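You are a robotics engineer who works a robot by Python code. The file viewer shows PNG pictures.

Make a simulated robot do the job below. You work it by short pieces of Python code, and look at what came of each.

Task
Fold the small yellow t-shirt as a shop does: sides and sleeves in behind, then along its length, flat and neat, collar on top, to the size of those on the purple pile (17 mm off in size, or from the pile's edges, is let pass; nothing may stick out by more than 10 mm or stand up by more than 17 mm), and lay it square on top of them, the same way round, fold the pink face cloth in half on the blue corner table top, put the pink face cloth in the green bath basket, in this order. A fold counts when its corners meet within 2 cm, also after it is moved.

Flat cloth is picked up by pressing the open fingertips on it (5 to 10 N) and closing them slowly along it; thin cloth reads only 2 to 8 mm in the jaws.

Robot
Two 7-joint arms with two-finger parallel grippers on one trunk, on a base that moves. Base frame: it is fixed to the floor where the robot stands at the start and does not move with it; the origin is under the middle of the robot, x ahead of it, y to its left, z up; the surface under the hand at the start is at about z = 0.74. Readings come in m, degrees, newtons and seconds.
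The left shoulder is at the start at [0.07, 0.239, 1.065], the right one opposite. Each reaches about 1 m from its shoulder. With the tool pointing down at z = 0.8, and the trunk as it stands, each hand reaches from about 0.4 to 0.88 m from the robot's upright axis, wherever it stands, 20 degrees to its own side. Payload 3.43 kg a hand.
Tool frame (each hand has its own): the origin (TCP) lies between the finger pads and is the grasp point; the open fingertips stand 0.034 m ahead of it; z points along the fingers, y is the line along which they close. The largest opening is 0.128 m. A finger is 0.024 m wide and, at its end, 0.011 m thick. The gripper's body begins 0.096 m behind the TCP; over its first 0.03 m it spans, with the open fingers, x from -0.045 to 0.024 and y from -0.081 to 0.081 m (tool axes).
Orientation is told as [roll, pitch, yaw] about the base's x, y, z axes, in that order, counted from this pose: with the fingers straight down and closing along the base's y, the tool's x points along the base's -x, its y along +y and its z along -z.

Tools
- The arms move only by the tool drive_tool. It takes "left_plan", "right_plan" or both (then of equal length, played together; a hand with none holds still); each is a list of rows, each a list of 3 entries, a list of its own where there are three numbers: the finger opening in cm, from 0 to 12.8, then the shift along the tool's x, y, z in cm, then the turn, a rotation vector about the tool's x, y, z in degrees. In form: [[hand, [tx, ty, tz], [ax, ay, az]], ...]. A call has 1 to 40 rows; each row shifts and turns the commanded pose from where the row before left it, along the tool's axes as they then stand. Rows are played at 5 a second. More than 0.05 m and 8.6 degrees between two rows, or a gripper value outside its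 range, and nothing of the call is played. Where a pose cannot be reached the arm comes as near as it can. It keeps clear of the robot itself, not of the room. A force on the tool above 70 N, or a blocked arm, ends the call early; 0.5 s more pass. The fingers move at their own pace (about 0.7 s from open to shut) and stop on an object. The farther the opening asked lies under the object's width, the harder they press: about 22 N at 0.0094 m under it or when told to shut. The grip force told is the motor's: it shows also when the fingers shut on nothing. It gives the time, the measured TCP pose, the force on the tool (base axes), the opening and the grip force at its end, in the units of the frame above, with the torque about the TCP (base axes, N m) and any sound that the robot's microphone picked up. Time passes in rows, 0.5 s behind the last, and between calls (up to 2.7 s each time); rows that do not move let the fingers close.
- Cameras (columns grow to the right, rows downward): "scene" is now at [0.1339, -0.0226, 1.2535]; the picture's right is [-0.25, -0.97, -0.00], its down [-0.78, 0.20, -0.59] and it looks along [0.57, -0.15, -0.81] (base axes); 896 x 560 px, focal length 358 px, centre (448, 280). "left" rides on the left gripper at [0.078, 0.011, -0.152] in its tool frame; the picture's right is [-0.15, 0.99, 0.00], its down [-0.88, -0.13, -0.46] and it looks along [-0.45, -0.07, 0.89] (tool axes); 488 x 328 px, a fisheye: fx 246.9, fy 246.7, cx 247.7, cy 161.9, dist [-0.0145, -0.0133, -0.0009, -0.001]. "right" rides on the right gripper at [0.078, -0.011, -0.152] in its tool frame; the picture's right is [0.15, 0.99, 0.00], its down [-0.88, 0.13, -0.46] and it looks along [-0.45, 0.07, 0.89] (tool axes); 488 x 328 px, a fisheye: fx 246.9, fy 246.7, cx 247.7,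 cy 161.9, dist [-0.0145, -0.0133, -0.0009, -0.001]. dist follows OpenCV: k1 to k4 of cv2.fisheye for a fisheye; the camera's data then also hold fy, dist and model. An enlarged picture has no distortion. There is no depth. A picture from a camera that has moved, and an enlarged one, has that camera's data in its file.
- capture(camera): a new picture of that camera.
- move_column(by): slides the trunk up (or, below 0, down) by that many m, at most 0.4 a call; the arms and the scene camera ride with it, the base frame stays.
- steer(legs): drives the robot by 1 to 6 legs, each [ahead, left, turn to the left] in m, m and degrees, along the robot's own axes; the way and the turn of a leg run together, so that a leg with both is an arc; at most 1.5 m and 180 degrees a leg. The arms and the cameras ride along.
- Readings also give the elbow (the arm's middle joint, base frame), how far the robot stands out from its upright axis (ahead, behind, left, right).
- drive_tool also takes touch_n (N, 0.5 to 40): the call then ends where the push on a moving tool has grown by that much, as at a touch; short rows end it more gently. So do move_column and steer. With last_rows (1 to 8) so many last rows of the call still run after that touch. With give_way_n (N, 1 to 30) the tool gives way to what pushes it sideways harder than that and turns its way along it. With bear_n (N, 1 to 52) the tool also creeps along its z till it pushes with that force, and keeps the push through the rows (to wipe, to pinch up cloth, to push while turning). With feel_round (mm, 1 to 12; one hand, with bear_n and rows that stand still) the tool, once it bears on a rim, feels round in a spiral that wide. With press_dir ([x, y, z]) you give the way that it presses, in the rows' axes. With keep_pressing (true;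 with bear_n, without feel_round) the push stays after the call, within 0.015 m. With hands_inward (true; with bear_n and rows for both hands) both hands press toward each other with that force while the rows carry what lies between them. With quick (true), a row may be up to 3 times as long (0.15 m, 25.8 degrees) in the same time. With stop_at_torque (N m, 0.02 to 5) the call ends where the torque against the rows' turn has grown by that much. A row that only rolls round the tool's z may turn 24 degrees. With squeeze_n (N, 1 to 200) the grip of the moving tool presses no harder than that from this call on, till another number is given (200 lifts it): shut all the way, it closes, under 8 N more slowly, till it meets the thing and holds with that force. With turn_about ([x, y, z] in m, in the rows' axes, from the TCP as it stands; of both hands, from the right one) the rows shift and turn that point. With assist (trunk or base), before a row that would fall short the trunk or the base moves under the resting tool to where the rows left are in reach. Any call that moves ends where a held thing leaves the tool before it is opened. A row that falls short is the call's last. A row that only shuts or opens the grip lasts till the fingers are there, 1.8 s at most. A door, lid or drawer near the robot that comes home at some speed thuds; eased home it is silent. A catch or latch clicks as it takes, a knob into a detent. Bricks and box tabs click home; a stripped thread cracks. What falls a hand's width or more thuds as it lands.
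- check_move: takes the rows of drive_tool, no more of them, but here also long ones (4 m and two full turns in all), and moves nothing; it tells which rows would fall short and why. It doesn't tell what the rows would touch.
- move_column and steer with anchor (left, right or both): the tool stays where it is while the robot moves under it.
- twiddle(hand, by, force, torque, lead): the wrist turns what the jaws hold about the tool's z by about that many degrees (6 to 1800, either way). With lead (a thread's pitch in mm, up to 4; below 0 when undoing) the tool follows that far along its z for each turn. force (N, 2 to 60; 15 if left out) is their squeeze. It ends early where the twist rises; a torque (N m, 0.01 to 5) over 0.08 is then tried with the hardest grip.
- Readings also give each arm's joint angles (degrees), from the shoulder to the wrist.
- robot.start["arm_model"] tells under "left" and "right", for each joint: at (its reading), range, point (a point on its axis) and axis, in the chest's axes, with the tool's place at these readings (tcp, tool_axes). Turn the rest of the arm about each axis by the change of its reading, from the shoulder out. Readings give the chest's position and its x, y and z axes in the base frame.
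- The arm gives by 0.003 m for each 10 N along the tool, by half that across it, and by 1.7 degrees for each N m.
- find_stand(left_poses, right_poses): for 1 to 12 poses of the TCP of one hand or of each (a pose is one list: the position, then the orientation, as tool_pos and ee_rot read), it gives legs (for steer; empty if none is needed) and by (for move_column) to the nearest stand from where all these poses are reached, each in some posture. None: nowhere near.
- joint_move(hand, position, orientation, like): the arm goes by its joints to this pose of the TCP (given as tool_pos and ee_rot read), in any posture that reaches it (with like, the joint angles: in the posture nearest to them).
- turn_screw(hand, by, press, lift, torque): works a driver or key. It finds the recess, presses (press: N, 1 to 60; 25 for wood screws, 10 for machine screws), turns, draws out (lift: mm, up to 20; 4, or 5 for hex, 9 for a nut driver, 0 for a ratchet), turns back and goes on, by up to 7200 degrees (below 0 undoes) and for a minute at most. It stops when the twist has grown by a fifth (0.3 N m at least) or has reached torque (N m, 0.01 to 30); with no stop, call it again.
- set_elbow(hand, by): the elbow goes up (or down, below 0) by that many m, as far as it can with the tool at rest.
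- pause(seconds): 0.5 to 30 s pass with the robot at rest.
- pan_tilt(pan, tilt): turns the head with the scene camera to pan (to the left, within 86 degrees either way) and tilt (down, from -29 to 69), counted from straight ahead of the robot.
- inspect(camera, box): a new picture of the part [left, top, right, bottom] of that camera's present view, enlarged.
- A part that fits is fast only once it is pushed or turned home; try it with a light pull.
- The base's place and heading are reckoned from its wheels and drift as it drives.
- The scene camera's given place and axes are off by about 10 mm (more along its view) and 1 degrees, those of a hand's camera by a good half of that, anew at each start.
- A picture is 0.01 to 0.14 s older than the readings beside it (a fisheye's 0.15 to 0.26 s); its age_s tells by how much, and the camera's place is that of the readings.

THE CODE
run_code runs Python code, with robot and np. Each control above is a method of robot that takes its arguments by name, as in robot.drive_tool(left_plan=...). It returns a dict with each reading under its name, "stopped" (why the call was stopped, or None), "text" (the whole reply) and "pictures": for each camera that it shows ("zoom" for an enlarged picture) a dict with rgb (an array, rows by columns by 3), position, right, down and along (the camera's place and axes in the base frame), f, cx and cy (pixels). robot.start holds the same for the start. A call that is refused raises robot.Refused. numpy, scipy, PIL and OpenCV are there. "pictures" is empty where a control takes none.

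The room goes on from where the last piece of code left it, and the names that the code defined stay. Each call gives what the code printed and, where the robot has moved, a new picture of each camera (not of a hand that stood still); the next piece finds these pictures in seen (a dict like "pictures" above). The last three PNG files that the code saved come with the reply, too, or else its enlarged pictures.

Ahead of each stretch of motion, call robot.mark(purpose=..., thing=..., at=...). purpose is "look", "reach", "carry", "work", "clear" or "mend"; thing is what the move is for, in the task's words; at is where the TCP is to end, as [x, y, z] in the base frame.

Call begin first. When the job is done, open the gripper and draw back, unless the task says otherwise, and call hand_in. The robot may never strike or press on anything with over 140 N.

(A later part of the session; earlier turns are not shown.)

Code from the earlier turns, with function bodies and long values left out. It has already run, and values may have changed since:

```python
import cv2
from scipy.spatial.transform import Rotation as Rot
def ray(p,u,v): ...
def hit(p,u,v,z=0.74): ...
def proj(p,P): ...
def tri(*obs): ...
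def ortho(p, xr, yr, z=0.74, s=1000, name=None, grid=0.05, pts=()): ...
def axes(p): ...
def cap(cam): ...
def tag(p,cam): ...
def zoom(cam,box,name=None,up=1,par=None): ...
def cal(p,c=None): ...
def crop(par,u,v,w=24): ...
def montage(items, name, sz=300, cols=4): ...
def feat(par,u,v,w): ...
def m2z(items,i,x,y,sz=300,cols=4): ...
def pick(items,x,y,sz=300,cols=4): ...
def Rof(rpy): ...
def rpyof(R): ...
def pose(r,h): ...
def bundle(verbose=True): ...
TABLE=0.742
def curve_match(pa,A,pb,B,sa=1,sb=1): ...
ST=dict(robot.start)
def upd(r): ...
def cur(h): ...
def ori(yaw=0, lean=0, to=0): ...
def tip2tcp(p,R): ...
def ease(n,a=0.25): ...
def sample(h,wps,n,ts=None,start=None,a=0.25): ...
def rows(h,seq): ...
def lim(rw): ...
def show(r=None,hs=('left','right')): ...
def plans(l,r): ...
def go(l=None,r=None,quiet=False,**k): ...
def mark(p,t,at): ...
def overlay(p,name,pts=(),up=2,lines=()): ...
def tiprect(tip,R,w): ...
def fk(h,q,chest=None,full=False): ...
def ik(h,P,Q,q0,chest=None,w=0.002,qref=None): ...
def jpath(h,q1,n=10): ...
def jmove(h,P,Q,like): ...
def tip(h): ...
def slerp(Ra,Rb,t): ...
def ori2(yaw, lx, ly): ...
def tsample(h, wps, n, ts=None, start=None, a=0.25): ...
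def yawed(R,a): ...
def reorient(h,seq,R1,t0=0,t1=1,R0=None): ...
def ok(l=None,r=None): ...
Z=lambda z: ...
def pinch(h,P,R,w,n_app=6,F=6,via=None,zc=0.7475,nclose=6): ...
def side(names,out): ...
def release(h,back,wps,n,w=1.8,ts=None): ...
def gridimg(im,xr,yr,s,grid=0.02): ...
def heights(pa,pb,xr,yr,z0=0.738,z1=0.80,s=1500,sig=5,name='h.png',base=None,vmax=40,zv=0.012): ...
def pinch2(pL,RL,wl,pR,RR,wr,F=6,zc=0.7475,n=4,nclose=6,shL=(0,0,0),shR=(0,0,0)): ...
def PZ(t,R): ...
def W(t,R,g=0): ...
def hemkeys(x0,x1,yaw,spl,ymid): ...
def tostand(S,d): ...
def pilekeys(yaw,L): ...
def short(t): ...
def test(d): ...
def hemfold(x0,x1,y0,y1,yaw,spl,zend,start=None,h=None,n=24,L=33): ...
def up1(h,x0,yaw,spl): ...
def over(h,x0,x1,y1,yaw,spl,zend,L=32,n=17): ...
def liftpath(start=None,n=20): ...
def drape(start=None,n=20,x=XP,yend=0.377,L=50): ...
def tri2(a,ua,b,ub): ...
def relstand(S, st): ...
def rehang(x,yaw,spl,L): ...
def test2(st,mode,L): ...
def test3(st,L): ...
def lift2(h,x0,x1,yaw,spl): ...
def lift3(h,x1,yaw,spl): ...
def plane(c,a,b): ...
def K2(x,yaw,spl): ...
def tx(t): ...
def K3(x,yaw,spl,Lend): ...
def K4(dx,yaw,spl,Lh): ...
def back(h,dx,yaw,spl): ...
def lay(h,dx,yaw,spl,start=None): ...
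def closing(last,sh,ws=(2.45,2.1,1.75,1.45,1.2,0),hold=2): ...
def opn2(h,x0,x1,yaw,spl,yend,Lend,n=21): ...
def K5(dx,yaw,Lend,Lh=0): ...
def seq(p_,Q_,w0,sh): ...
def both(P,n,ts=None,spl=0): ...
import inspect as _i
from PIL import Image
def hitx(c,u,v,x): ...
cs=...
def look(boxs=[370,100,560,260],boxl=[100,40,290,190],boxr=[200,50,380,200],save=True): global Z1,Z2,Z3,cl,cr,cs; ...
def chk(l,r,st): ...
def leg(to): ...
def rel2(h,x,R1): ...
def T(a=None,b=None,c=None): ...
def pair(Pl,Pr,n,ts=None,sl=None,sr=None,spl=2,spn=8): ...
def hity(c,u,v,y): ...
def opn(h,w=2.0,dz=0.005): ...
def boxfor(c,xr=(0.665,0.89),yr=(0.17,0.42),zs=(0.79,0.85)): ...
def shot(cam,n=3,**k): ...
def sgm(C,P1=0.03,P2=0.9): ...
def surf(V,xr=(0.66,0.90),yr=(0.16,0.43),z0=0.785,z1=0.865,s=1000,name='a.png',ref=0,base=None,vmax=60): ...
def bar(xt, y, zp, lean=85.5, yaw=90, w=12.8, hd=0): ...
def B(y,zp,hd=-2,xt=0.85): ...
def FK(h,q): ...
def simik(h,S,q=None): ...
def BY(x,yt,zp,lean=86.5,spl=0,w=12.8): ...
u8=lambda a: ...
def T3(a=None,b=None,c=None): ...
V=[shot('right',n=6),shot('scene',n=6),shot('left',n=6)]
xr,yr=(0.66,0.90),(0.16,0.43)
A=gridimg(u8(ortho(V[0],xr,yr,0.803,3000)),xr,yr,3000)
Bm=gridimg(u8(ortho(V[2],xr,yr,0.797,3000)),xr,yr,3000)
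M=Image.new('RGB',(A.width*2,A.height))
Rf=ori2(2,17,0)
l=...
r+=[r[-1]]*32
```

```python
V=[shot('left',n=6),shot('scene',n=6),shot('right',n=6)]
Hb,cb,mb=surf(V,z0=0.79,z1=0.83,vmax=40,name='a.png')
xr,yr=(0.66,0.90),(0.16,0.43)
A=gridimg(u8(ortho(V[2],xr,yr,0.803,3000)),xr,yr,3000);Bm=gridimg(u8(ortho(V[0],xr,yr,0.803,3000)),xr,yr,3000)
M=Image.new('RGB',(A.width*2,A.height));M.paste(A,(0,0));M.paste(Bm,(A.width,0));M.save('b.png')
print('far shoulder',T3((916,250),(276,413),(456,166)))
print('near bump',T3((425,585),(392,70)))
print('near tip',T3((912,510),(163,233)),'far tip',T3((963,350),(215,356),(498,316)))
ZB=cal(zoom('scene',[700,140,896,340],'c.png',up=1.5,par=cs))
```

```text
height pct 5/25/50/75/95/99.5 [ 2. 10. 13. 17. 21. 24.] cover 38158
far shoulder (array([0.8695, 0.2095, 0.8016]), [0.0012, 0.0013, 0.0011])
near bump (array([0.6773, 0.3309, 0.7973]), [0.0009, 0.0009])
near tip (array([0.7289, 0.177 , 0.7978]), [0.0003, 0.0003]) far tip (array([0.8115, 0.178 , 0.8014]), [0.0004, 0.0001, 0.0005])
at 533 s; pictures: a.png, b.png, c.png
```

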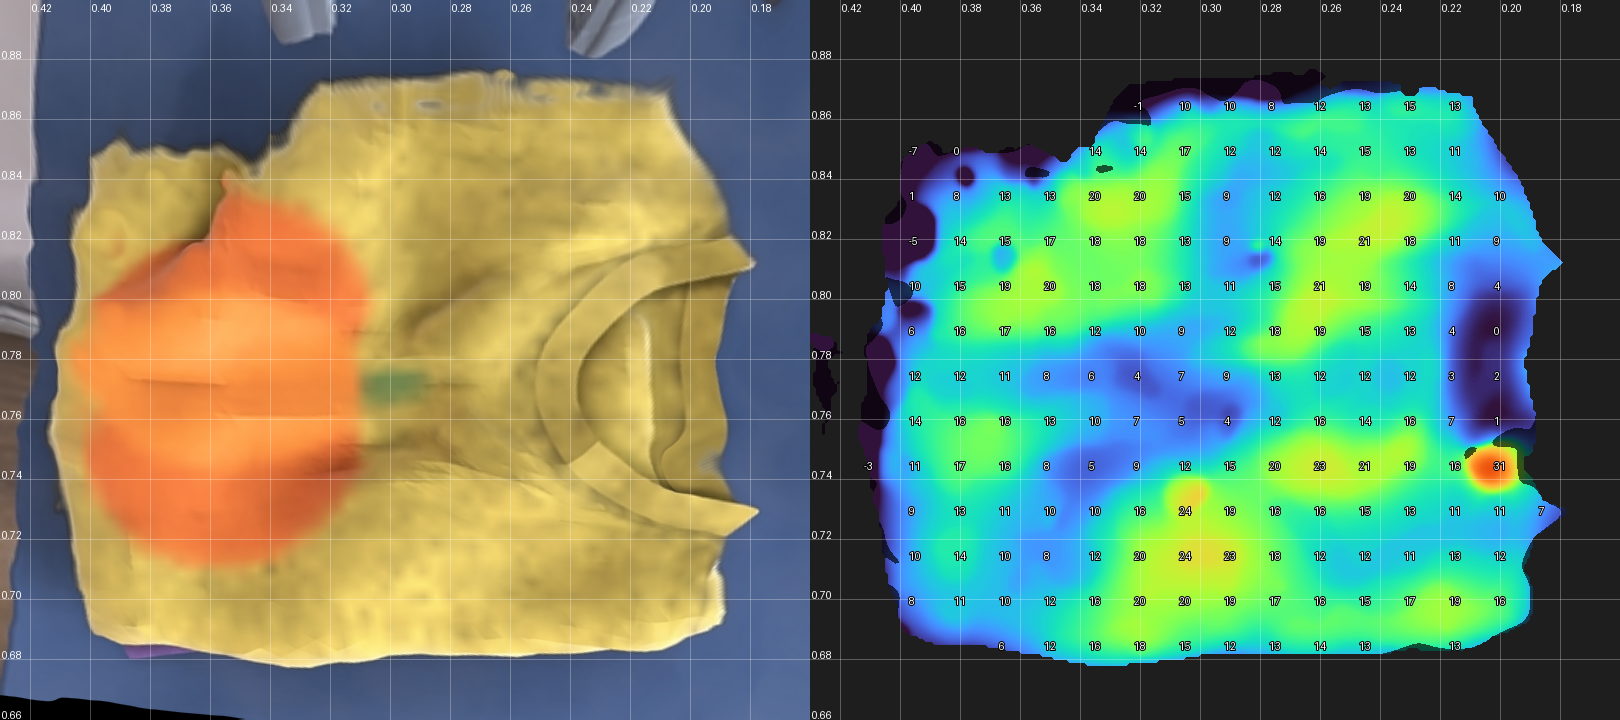

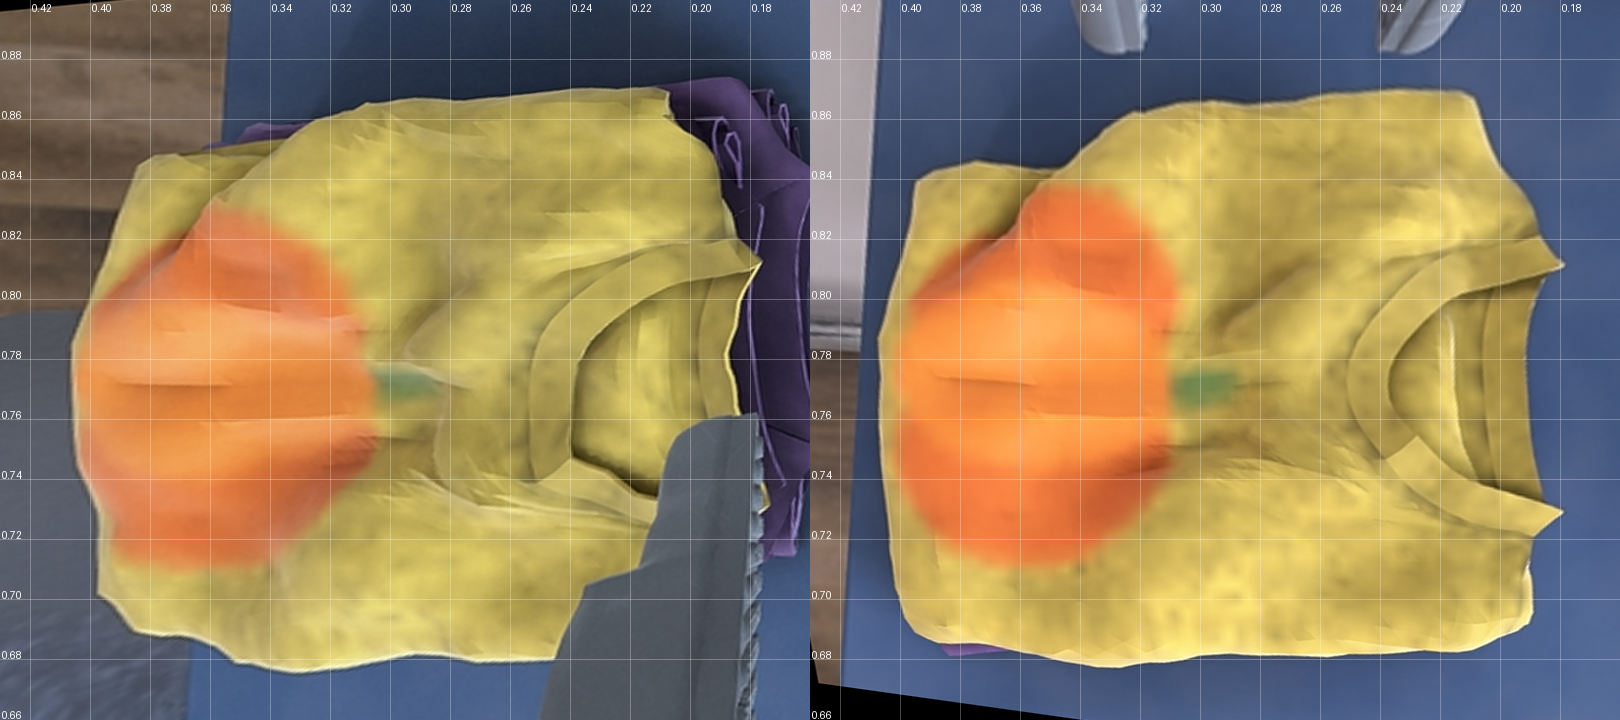

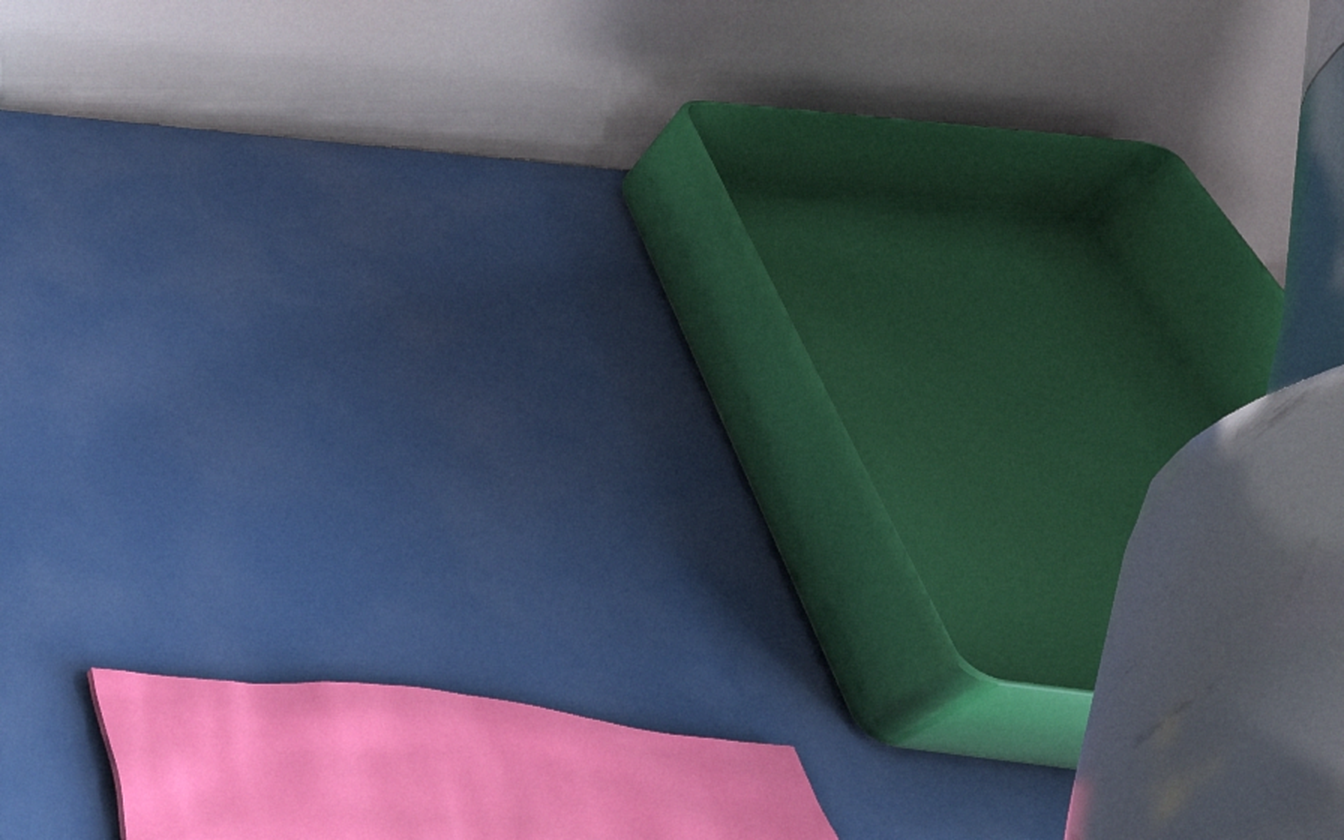

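```python
print('bottom',[hit(ZB,u/1.5,v/1.5,TABLE).round(3) for u,v in [(624,190),(853,718),(885,745),(1075,768)]])
for z in (0.79,0.80,0.81): print(z,[hit(ZB,u/1.5,v/1.5,z).round(3) for u,v in [(688,108),(700,101),(955,655),(985,679),(1090,692),(1150,142),(1182,156),(1283,288)]])
print('floor corner',hit(ZB,1105/1.5,225/1.5,0.745).round(3),hit(ZB,1215/1.5,420/1.5,0.745).round(3))
print('pink',[hit(ZB,u/1.5,v/1.5,0.746).round(3) for u,v in [(92,668),(793,747)]])
print('table back edge',[hit(ZB,u/1.5,v/1.5,TABLE).round(3) for u,v in [(5,110),(620,170)]])
print(ST['stands out'],ST['head pan, tilt'],ST['trunk travel left (down, up)'])
```

```text
bottom [array([ 0.886, -0.579,  0.742]), array([ 0.579, -0.559,  0.742]), array([ 0.568, -0.566,  0.742]), array([ 0.564, -0.633,  0.742])]
0.79 [array([ 0.887, -0.579,  0.79 ]), array([ 0.893, -0.587,  0.79 ]), array([ 0.577, -0.558,  0.79 ]), array([ 0.568, -0.564,  0.79 ]), array([ 0.566, -0.598,  0.79 ]), array([ 0.882, -0.785,  0.79 ]), array([ 0.873, -0.795,  0.79 ]), array([ 0.786, -0.789,  0.79 ])]
0.8 [array([ 0.873, -0.567,  0.8  ]), array([ 0.879, -0.575,  0.8  ]), array([ 0.57 , -0.547,  0.8  ]), array([ 0.561, -0.552,  0.8  ]), array([ 0.558, -0.586,  0.8  ]), array([ 0.868, -0.769,  0.8  ]), array([ 0.859, -0.778,  0.8  ]), array([ 0.774, -0.773,  0.8  ])]
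0.81 [array([ 0.859, -0.555,  0.81 ]), array([ 0.864, -0.563,  0.81 ]), array([ 0.563, -0.535,  0.81 ]), array([ 0.553, -0.541,  0.81 ]), array([ 0.551, -0.574,  0.81 ]), array([ 0.854, -0.753,  0.81 ]), array([ 0.845, -0.762,  0.81 ]), array([ 0.761, -0.756,  0.81 ])]
floor corner [ 0.878 -0.802  0.745] [ 0.749 -0.783  0.745]
pink [array([ 0.573, -0.269,  0.746]), array([ 0.561, -0.527,  0.746])]
table back edge [array([ 0.92 , -0.277,  0.742]), array([ 0.901, -0.582,  0.742])]
[0.81, 0.3, 0.43, 0.56] [-14.6, 53.8] [-0.548, 0.392]
at 533 s; pictures: none, as the robot has not moved
```

```python
def toworld(p,st):
    x0,y0,h0=ST['robot x, y, heading'];Rz=Rot.from_euler('z',st[2]-h0,degrees=True).as_matrix()
    return Rz@(np.array(p)-[x0,y0,0])+[st[0],st[1],0]
def pose(t,R,g): return (tip2tcp(t,R),R,g)
YW=-3
def trial(st1,st2,verbose=True):
    hl=relstand([pose([0.535,-0.275,0.87],ori2(YW,0,0),3)],st1)[0];hr=relstand([pose([0.345,-0.265,0.87],ori2(YW,0,0),3)],st1)[0]
    T=lambda s:s[0]+0.034*s[1][:,2]
    dh=ST['robot x, y, heading'][2]-st1[2]
    yr_=YW+dh
    l=tsample('left',[(T(hl),hl[1],3)],34)
    pr=tip('right');pe=T(hr)
    r=tsample('right',[(pr+(pe-pr)*f+Z(0.05*np.sin(np.pi*f)),ori2(-180+(yr_+180)*f,0,32*max(0,1-2.5*f)),3) for f in (0.25,0.5,0.75,1)],34,ts=[.25,.5,.75,1],a=0.12)
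    out={}
    for h,S,x,x2 in(('left',l,0.535,0.815),('right',r,0.345,0.63)):
        q=simik(h,S)[-1][0];s0=S[-1]
        W1=[([x,-0.275,0.746],ori2(YW,0,0),3),([x,-0.39,0.86],ori2(YW,0,15),0),([x-0.012,-0.495,0.762],ori2(YW,0,30),0),([x-0.012,-0.51,0.746],ori2(YW,0,0),0),([x+0.13,-0.50,0.95],ori2(YW,0,0),0)]
        s1=relstand(tsample(h,W1,25,ts=[.2,.4,.6,.8,1],start=pose([x,-0.275,0.87],ori2(YW,0,0),3),a=0.01),st1)
        o1=simik(h,s1,q)
        W2=[([x2,-0.62,0.885],ori2(YW,5,0),0),([x2,-0.68,0.80],ori2(YW,5,8),0),([x2,-0.725,0.765],ori2(YW,5,15),0)]
        p0=toworld(s1[-1][0],st2);R0=Rot.from_euler('z',st2[2]-ST['robot x, y, heading'][2],degrees=True).as_matrix()@s1[-1][1]
        s2=relstand(tsample(h,W2,12,ts=[.33,.66,1],start=(p0,R0,0),a=0.01),st2)
        o2=simik(h,s2,o1[-1][0])
        for nm,o_,st in(('fold',o1,st1),('basket',o2,st2)):
            E=np.array([toworld(z[1][3],st) for z in o_]);Q=np.array([z[0] for z in o_])
            print(h,nm,'err %.3f'%max(z[2] for z in o_),'elbow min y',E[E[:,1].argmin()].round(2),'min z %.2f'%E[:,2].min(),'qmin',Q.min(0).round(0),'qmax',Q.max(0).round(0))
        out[h]=(S,s1,s2)
    return out
for st1,st2 in [((-0.04,-0.09,-45),(0.09,-0.33,-45)),((-0.07,-0.12,-38),(0.09,-0.36,-38))]:
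    print(st1,st2);out=trial(st1,st2)
```

```text
(-0.04, -0.09, -45) (0.09, -0.33, -45)
Traceback (most recent call last):
  File "code226", line 31, in <module>
    print(st1,st2);out=trial(st1,st2)
                       ~~~~~^^^^^^^^^
  File "code226", line 12, in trial
    l=tsample('left',[(T(hl),hl[1],3)],34)
  File "code38", line 7, in tsample
    p,R=start[:2] if start else cur(h);g=start[2] if start else OPEN[h]
                                ~~~^^^
  File "code12", line 10, in cur
    def cur(h): return pose(ST,h)
                       ~~~~^^^^^^
TypeError: pose() missing 1 required positional argument: 'g'
at 533 s; pictures: none, as the robot has not moved
```

```python
import linecache,re
mkp=pose
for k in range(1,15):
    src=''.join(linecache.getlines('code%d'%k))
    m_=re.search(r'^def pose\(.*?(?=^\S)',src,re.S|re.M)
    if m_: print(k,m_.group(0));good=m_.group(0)
exec(good)
print(cur('left'),tip('left'),tip('right'))
src=_i.getsource(trial).replace('pose(','mkp(');exec(src)
for st1,st2 in [((-0.04,-0.09,-45),(0.09,-0.33,-45)),((-0.07,-0.12,-38),(0.09,-0.36,-38))]:
    print(st1,st2);out=trial(st1,st2)
```

```text
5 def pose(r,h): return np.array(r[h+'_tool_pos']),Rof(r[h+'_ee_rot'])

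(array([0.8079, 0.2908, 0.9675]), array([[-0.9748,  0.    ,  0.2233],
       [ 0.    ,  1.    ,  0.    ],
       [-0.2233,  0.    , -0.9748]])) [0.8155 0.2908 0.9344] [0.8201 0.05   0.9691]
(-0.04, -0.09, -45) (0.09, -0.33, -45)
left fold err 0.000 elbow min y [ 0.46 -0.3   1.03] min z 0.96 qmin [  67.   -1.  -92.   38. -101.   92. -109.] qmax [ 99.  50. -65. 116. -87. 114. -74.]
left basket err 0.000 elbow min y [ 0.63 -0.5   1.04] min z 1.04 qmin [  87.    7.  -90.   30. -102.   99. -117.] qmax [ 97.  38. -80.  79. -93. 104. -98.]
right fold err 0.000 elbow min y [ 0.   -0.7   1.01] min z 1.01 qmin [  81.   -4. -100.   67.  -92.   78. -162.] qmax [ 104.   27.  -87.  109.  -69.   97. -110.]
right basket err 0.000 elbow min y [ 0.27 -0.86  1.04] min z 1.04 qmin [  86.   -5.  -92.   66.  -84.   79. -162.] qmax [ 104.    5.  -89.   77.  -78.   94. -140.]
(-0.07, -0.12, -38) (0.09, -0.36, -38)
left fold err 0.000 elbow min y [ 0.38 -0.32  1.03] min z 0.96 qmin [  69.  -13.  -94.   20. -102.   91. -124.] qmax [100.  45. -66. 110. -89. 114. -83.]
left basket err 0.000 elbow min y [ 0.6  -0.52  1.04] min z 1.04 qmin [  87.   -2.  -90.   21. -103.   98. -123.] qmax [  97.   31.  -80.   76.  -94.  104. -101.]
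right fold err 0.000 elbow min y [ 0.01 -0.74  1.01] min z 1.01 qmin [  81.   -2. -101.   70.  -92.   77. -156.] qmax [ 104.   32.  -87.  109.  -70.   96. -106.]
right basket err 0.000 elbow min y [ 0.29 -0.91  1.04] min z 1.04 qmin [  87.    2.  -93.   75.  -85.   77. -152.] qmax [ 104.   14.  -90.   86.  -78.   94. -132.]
at 533 s; pictures: none, as the robot has not moved
```

```python
mark('look','green bath basket and curtain',cur('right')[0])
o=upd(robot.pan_tilt(pan=-66,tilt=44))
cs=cap('scene');CS=cal(cs)
Image.fromarray(cs['rgb']).resize((1792,1120),Image.LANCZOS).save('a.png');print(CS['position'])
```

```text
[ 0.2292 -0.1241  1.2557]
at 534 s; pictures: scene, a.png
```

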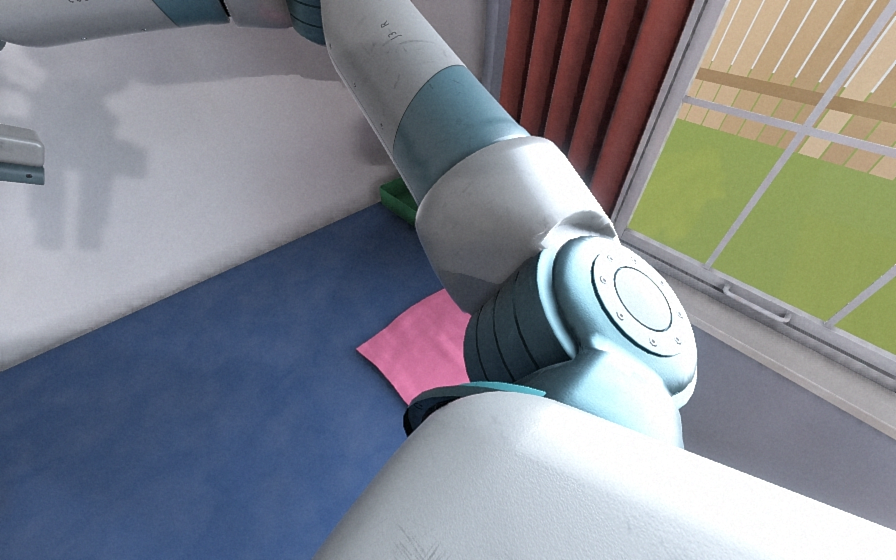

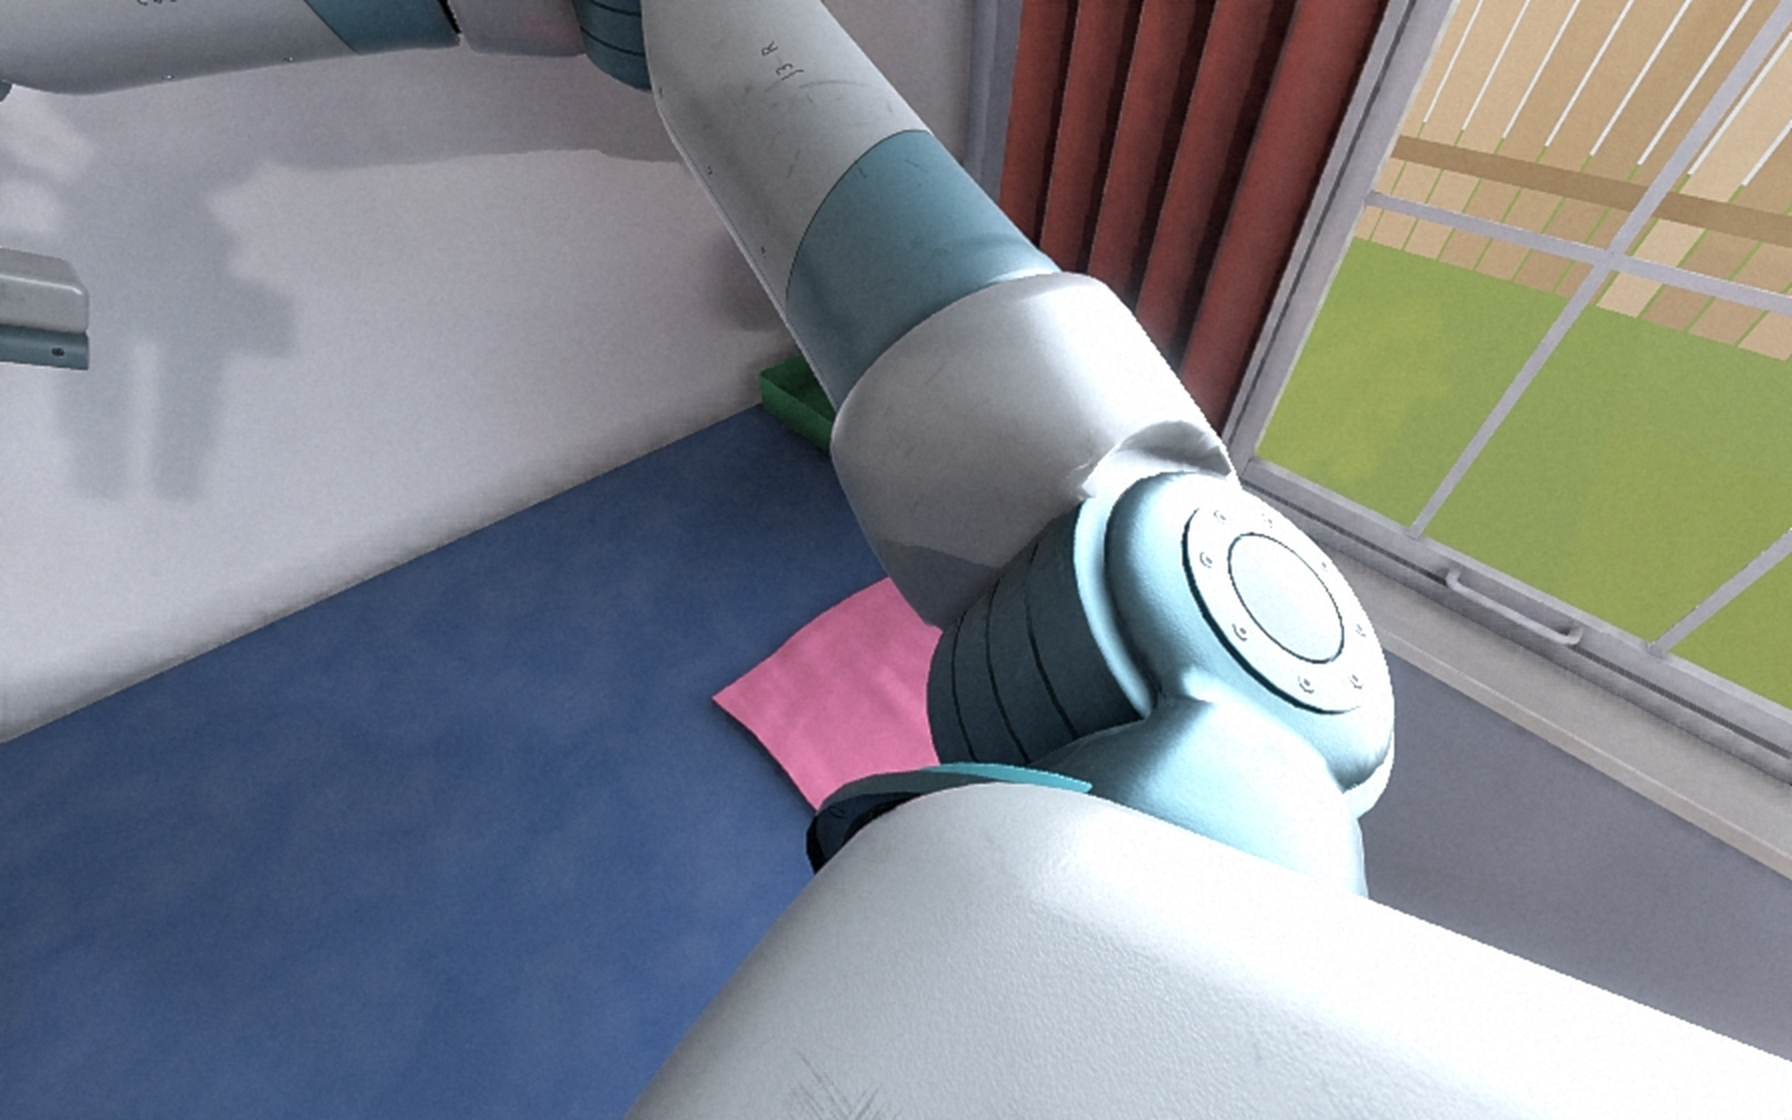

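```python
def hitplane(c,u,v,p0,n):
    o_,d=ray(c,u,v);n=np.array(n,float);return (o_+d*((np.array(p0)-o_)@n)/(d@n)).round(3)
nb=[1,-0.0617,0];pb=[0.913,-0.582,0]
for u,v in [(967,150),(972,20)]: print('corner',hitplane(CS,u/2,v/2,pb,nb))
cy=hitplane(CS,967/2,75,pb,nb)
nr=[0.0617,1,0]
for off in (0,0.05,0.10):
    pr=cy+[0,off,0]
    print(off,'curtain L',hitplane(CS,1005/2,100,pr,nr),'curtain R',hitplane(CS,1385/2,5,pr,nr),hitplane(CS,1228/2,440/2,pr,nr),'sill',hitplane(CS,1790/2,878/2,pr,nr),'handle',hitplane(CS,1510/2,610/2,pr,nr),'win corner',hitplane(CS,1255/2,460/2,pr,nr))
```

```text
corner [ 0.89  -0.957  0.967]
corner [ 0.89  -0.95   1.107]
0 curtain L [ 0.816 -0.952  0.922] curtain R [ 0.444 -0.929  1.162] [ 0.429 -0.929  0.743] sill [-0.198 -0.89   0.583] handle [ 0.102 -0.908  0.707] win corner [ 0.391 -0.926  0.735]
0.05 curtain L [ 0.779 -0.9    0.944] curtain R [ 0.43  -0.879  1.168] [ 0.417 -0.878  0.776] sill [-0.171 -0.842  0.626] handle [ 0.11  -0.859  0.741] win corner [ 0.381 -0.876  0.767]
0.1 curtain L [ 0.742 -0.848  0.965] curtain R [ 0.417 -0.828  1.174] [ 0.404 -0.827  0.808] sill [-0.144 -0.793  0.668] handle [ 0.118 -0.809  0.776] win corner [ 0.371 -0.825  0.8  ]
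at 534 s; pictures: none, as the robot has not moved
```

```python
def trial(st1,st2):
    T=lambda s:s[0]+0.034*s[1][:,2]
    dh=ST['robot x, y, heading'][2]-st1[2]
    hl=relstand([mkp([0.535,-0.47,0.88],ori2(177,0,0),3)],st1)[0];hr=relstand([mkp([0.335,-0.46,0.88],ori2(-183,0,0),3)],st1)[0]
    pl=tip('left');pe=T(hl)
    l=tsample('left',[(pl+(pe-pl)*f+Z(0.03*np.sin(np.pi*f)),ori2((177+dh)*f,13*max(0,1-2*f),0),3) for f in (0.25,0.5,0.75,1)],34,ts=[.25,.5,.75,1],a=0.12)
    r=tsample('right',[(T(hr),hr[1],3)],34)
    print('hover now-frame',T(hl).round(3),T(hr).round(3),tx(robot.check_move(**plans(l,r))['text'])[:300])
    out={}
    for h,S,x,x2,yw in(('left',l,0.531,0.81,177),('right',r,0.33,0.625,-183)):
        q=simik(h,S)[-1][0]
        W1=[([x,-0.51,0.746],ori2(yw,0,0),3),([x+0.005,-0.39,0.86],ori2(yw,0,-15),0),([x+0.012,-0.29,0.762],ori2(yw,0,-30),0),([x+0.012,-0.275,0.746],ori2(yw,0,0),0),([x2-(st2[0]-st1[0]),-0.70-(st2[1]-st1[1]),0.95],ori2(yw,8,-10),0)]
        s1=relstand(tsample(h,W1,25,ts=[.2,.4,.6,.8,1],start=mkp([x,-0.47,0.88],ori2(yw,0,0),3),a=0.01),st1)
        o1=simik(h,s1,q)
        W2=[([x2,-0.74,0.875],ori2(yw,9,-18),0),([x2,-0.69,0.82],ori2(yw,9,-18),0),([x2,-0.65,0.765],ori2(yw,9,-18),0)]
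        p0=toworld(s1[-1][0],st2);R0=Rot.from_euler('z',st2[2]-ST['robot x, y, heading'][2],degrees=True).as_matrix()@s1[-1][1]
        s2=relstand(tsample(h,W2,12,ts=[.33,.66,1],start=(p0,R0,0),a=0.01),st2)
        o2=simik(h,s2,o1[-1][0])
        for nm,o_,st in(('fold',o1,st1),('basket',o2,st2)):
            E=np.array([toworld(z[1][3],st) for z in o_]);Q=np.array([z[0] for z in o_])
            print(' ',h,nm,'err %.3f'%max(z[2] for z in o_),'elbow min y',E[E[:,1].argmin()].round(2),'min z %.2f'%E[:,2].min(),'qmin',Q.min(0).round(0),'qmax',Q.max(0).round(0))
        out[h]=(S,s1,s2)
    return out
for st1,st2 in [((-0.06,-0.11,-42),(0.075,-0.31,-42)),((-0.08,-0.16,-35),(0.085,-0.34,-35))]:
    print(st1,st2);out=trial(st1,st2)
```

```text
(-0.06, -0.11, -42) (0.075, -0.31, -42)
hover now-frame [0.71  0.276 0.88 ] [0.607 0.105 0.88 ] every row is in reach
  left fold err 0.000 elbow min y [ 0.52 -0.18  0.95] min z 0.92 qmin [  43.   16.  -65.   62. -115.   75.   74.] qmax [  88.   60.  -43.  123. -103.  111.   99.]
  left basket err 0.000 elbow min y [ 0.68 -0.37  1.04] min z 0.93 qmin [  66.   19.  -57.   61. -120.   88.   74.] qmax [  86.   34.  -55.   84. -116.  102.   80.]
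  right fold err 0.000 elbow min y [ 0.08 -0.67  1.17] min z 1.07 qmin [  91.  -21. -121.   77.  -92.   61.   33.] qmax [122.  16. -93. 110. -71.  97.  82.]
  right basket err 0.000 elbow min y [ 0.28 -0.82  1.16] min z 1.10 qmin [  95.   -4. -104.   78. -103.   83.   33.] qmax [106.   5. -94.  84. -89.  89.  50.]
(-0.08, -0.16, -35) (0.085, -0.34, -35)
hover now-frame [0.719 0.246 0.88 ] [0.596 0.088 0.88 ] every row is in reach
  left fold err 0.000 elbow min y [ 0.51 -0.18  1.07] min z 0.90 qmin [  45.   13.  -65.   61. -115.   78.   73.] qmax [  88.   56.  -42.  118. -102.  111.   92.]
  left basket err 0.000 elbow min y [ 0.67 -0.37  1.04] min z 0.93 qmin [  67.   13.  -57.   61. -120.   89.   73.] qmax [  86.   27.  -56.   83. -116.  102.   78.]
  right fold err 0.000 elbow min y [ 0.11 -0.71  1.18] min z 1.07 qmin [  92.  -22. -123.   88.  -92.   59.   43.] qmax [122.  18. -93. 112. -71.  98.  86.]
  right basket err 0.000 elbow min y [ 0.31 -0.86  1.17] min z 1.10 qmin [  96.    3. -105.   89. -103.   85.   43.] qmax [107.  13. -95.  94. -88.  90.  59.]
at 534 s; pictures: scene
```

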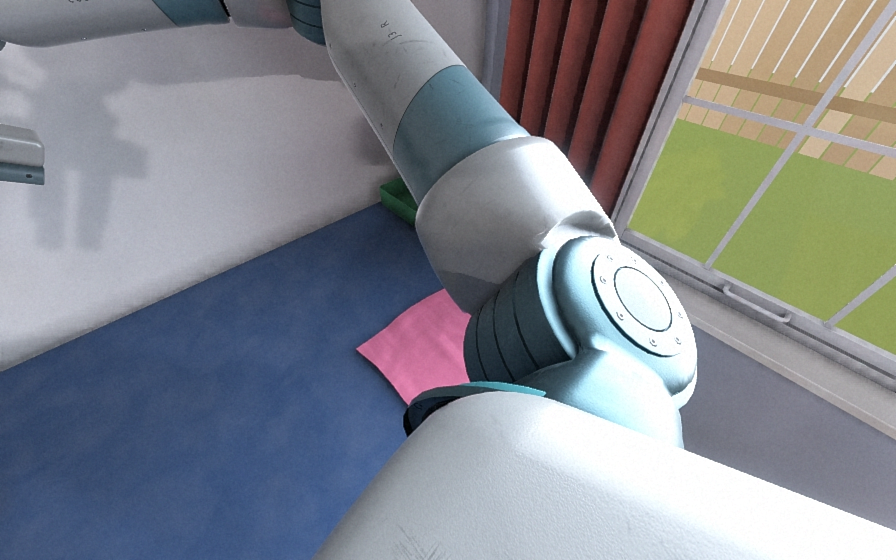

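```python
st1=(-0.06,-0.11,-42);dh=ST['robot x, y, heading'][2]-st1[2]
T=lambda s:s[0]+0.034*s[1][:,2]
pe=T(relstand([mkp([0.62,-0.34,0.97],ori2(0,0,0),3)],st1)[0]);pr_=T(relstand([mkp([0.31,-0.60,0.97],ori2(0,0,0),3)],st1)[0])
pl=tip('left')
l=tsample('left',[(pl+(pe-pl)*f,ori2(125*f,13*(1-f),0),3) for f in (0.33,0.66,1)],18,ts=[.33,.66,1],a=0.15)
r=tsample('right',[(pr_,ori2(-165,0,5),3)],18)
for h,S in(('left',l),('right',r)):
    o_=simik(h,S);print(h,T(S[-1]).round(3),o_[-1][0].round(0),'elbow',o_[-1][1][3].round(2),'->',toworld(o_[-1][1][3],st1).round(2),min(z[1][3][2] for z in o_).round(2))
if ok(l,r):
    mark('clear','small yellow t-shirt',l[-1][0])
    o=go(l,r);print(ST['left_elbow'],ST['right_elbow'])
    if not o['stopped']:
        mark('reach','pink face cloth',[0.62,-0.34,1.0])
        upd(robot.pan_tilt(pan=8,tilt=52))
        o=upd(robot.steer(legs=[leg(st1)]));show(o);print(ST['robot x, y, heading'],ST['left_elbow'],ST['right_elbow'])
```

```text
left [0.635 0.413 0.97 ] [ 93.  38. -67.  85. -90. 115. -28.] elbow [0.35 0.52 1.1 ] -> [ 0.58 -0.04  1.1 ] 1.08
right [0.718 0.017 0.97 ] [ 125.   28. -116.   98.  -59.   75.   64.] elbow [ 0.63 -0.33  1.28] -> [-0.04 -0.68  1.28] 1.21
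{'left_plan': (np.float64(1.34), np.float64(7.83)), 'right_plan': (np.float64(0.71), np.float64(2.1))} every row is in reach
left [0.6343, 0.4128, 1.0047] [0.1, -0.3, 125.0] w 0.0302 g 0.1 F [-0.2, -0.3, -0.1] q [107.0, 40.6, -90.3, 85.4, -78.1, 101.9, -28.8]
right [0.7182, 0.014, 1.0036] [-4.8, 1.7, -165.1] w 0.0302 g 0.1 F [0.1, 0.0, 0.4] q [125.5, 28.5, -115.4, 98.4, -59.8, 74.9, 65.0]
t 538.9 chest [0.1159, -0.0725, 1.0676]
[0.3221, 0.526, 1.1691] [0.626, -0.334, 1.283]
left [0.6233, -0.3374, 1.0042] [0.2, -0.3, 63.1] w 0.0302 g 0.0 F [-0.7, 0.1, -0.6] q [107.0, 40.6, -90.3, 85.4, -78.1, 101.9, -28.9]
right [0.3108, -0.5992, 1.0032] [-4.8, 1.7, 132.9] w 0.0302 g 0.1 F [0.0, -0.4, -0.1] q [125.5, 28.5, -115.4, 98.4, -59.8, 74.9, 65.0]
t 543.9 chest [-0.0489, -0.1081, 1.0676]
[-0.0539, -0.1084, -42.2] [0.575, -0.009, 1.169] [-0.04, -0.681, 1.283]
at 544 s; pictures: scene, right, left
```

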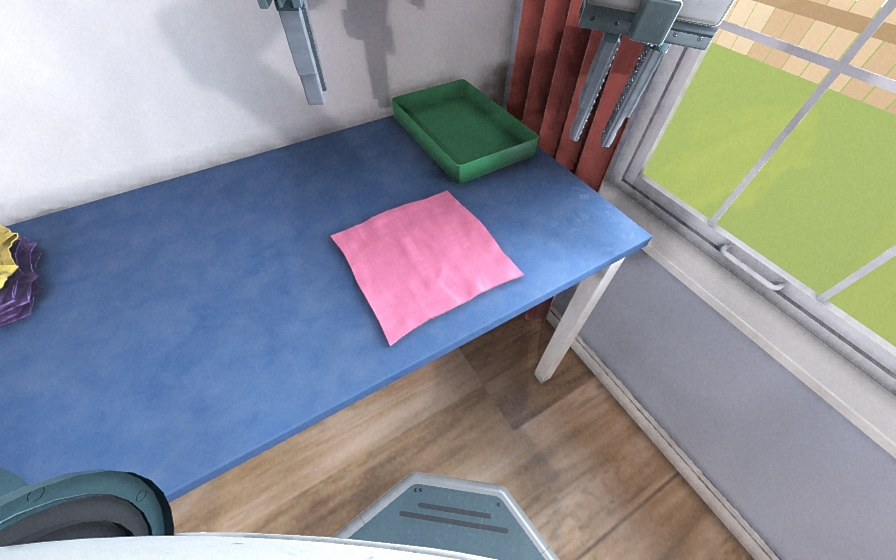

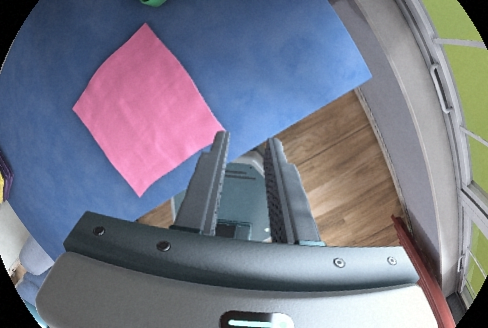

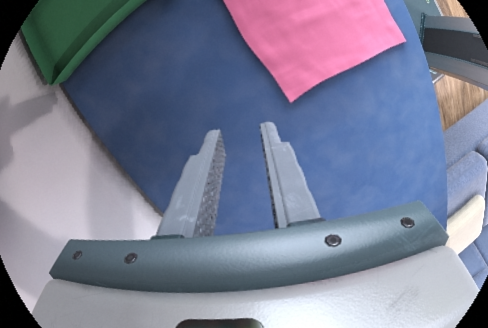

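```python
cs=cap('scene');cl=cap('left');cr=cap('right')
ZS=cal(zoom('scene',[310,175,550,355],par=cs));ZR=cal(zoom('right',[60,10,240,205],par=cr));ZL=cal(zoom('left',[210,0,420,120],par=cl))
xr,yr=(0.26,0.62),(-0.57,-0.21)
M=Image.new('RGB',(1800,900))
for i,c in enumerate((ZS,ZR)): M.paste(gridimg(ortho(c,xr,yr,0.746,2500),xr,yr,2500),(900*i,0))
M.save('a.png')
def pinkquad(c,xr,yr,z,s=2000):
    im=ortho(c,xr,yr,z,s).astype(np.float32);m=((im[...,0]>1.15*im[...,1])&(im[...,0]>1.05*im[...,2])&(im[...,2]>im[...,1])&(im[...,0]>90)).astype(np.uint8)
    m=cv2.morphologyEx(m,cv2.MORPH_OPEN,np.ones((3,3)));cn=max(cv2.findContours(m,cv2.RETR_EXTERNAL,cv2.CHAIN_APPROX_NONE)[0],key=cv2.contourArea)[:,0]
    P=np.c_[xr[1]-(cn[:,1]+.5)/s,yr[1]-(cn[:,0]+.5)/s]
    return {k:P[(P@np.array(d)).argmax()].round(4) for k,d in dict(FL=(1,1),FR=(1,-1),NR=(-1,-1),NL=(-1,1)).items()},P
for c in(ZS,ZR,ZL): print(pinkquad(c,xr,yr,0.746)[0])
Q,P=pinkquad(ZR,xr,yr,0.746)
for x in (0.33,0.34,0.345,0.52,0.53,0.54):
    s_=P[abs(P[:,0]-x)<0.001];print(x,s_[:,1].min().round(4),s_[:,1].max().round(4))
ZB=cal(zoom('scene',[380,70,550,190],'b.png',up=1.5,par=cs))
Image.fromarray(ZS['rgb']).resize((1344,840),Image.LANCZOS).save('c.png')
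```

```text
{'FL': array([ 0.5722, -0.2738]), 'FR': array([ 0.5578, -0.5317]), 'NR': array([ 0.2968, -0.5148]), 'NL': array([ 0.3073, -0.2568])}
{'FL': array([ 0.5702, -0.2742]), 'FR': array([ 0.5572, -0.5337]), 'NR': array([ 0.3092, -0.5162]), 'NL': array([ 0.3117, -0.2598])}
{'FL': array([ 0.5712, -0.2728]), 'FR': array([ 0.5452, -0.5302]), 'NR': array([ 0.3092, -0.4262]), 'NL': array([ 0.3117, -0.2572])}
0.33 -0.5172 -0.2618
0.34 -0.5178 -0.2628
0.345 -0.5188 -0.2632
0.52 -0.5327 -0.2762
0.53 -0.5332 -0.2762
0.54 -0.5337 -0.2768
at 544 s; pictures: a.png, b.png, c.png
```

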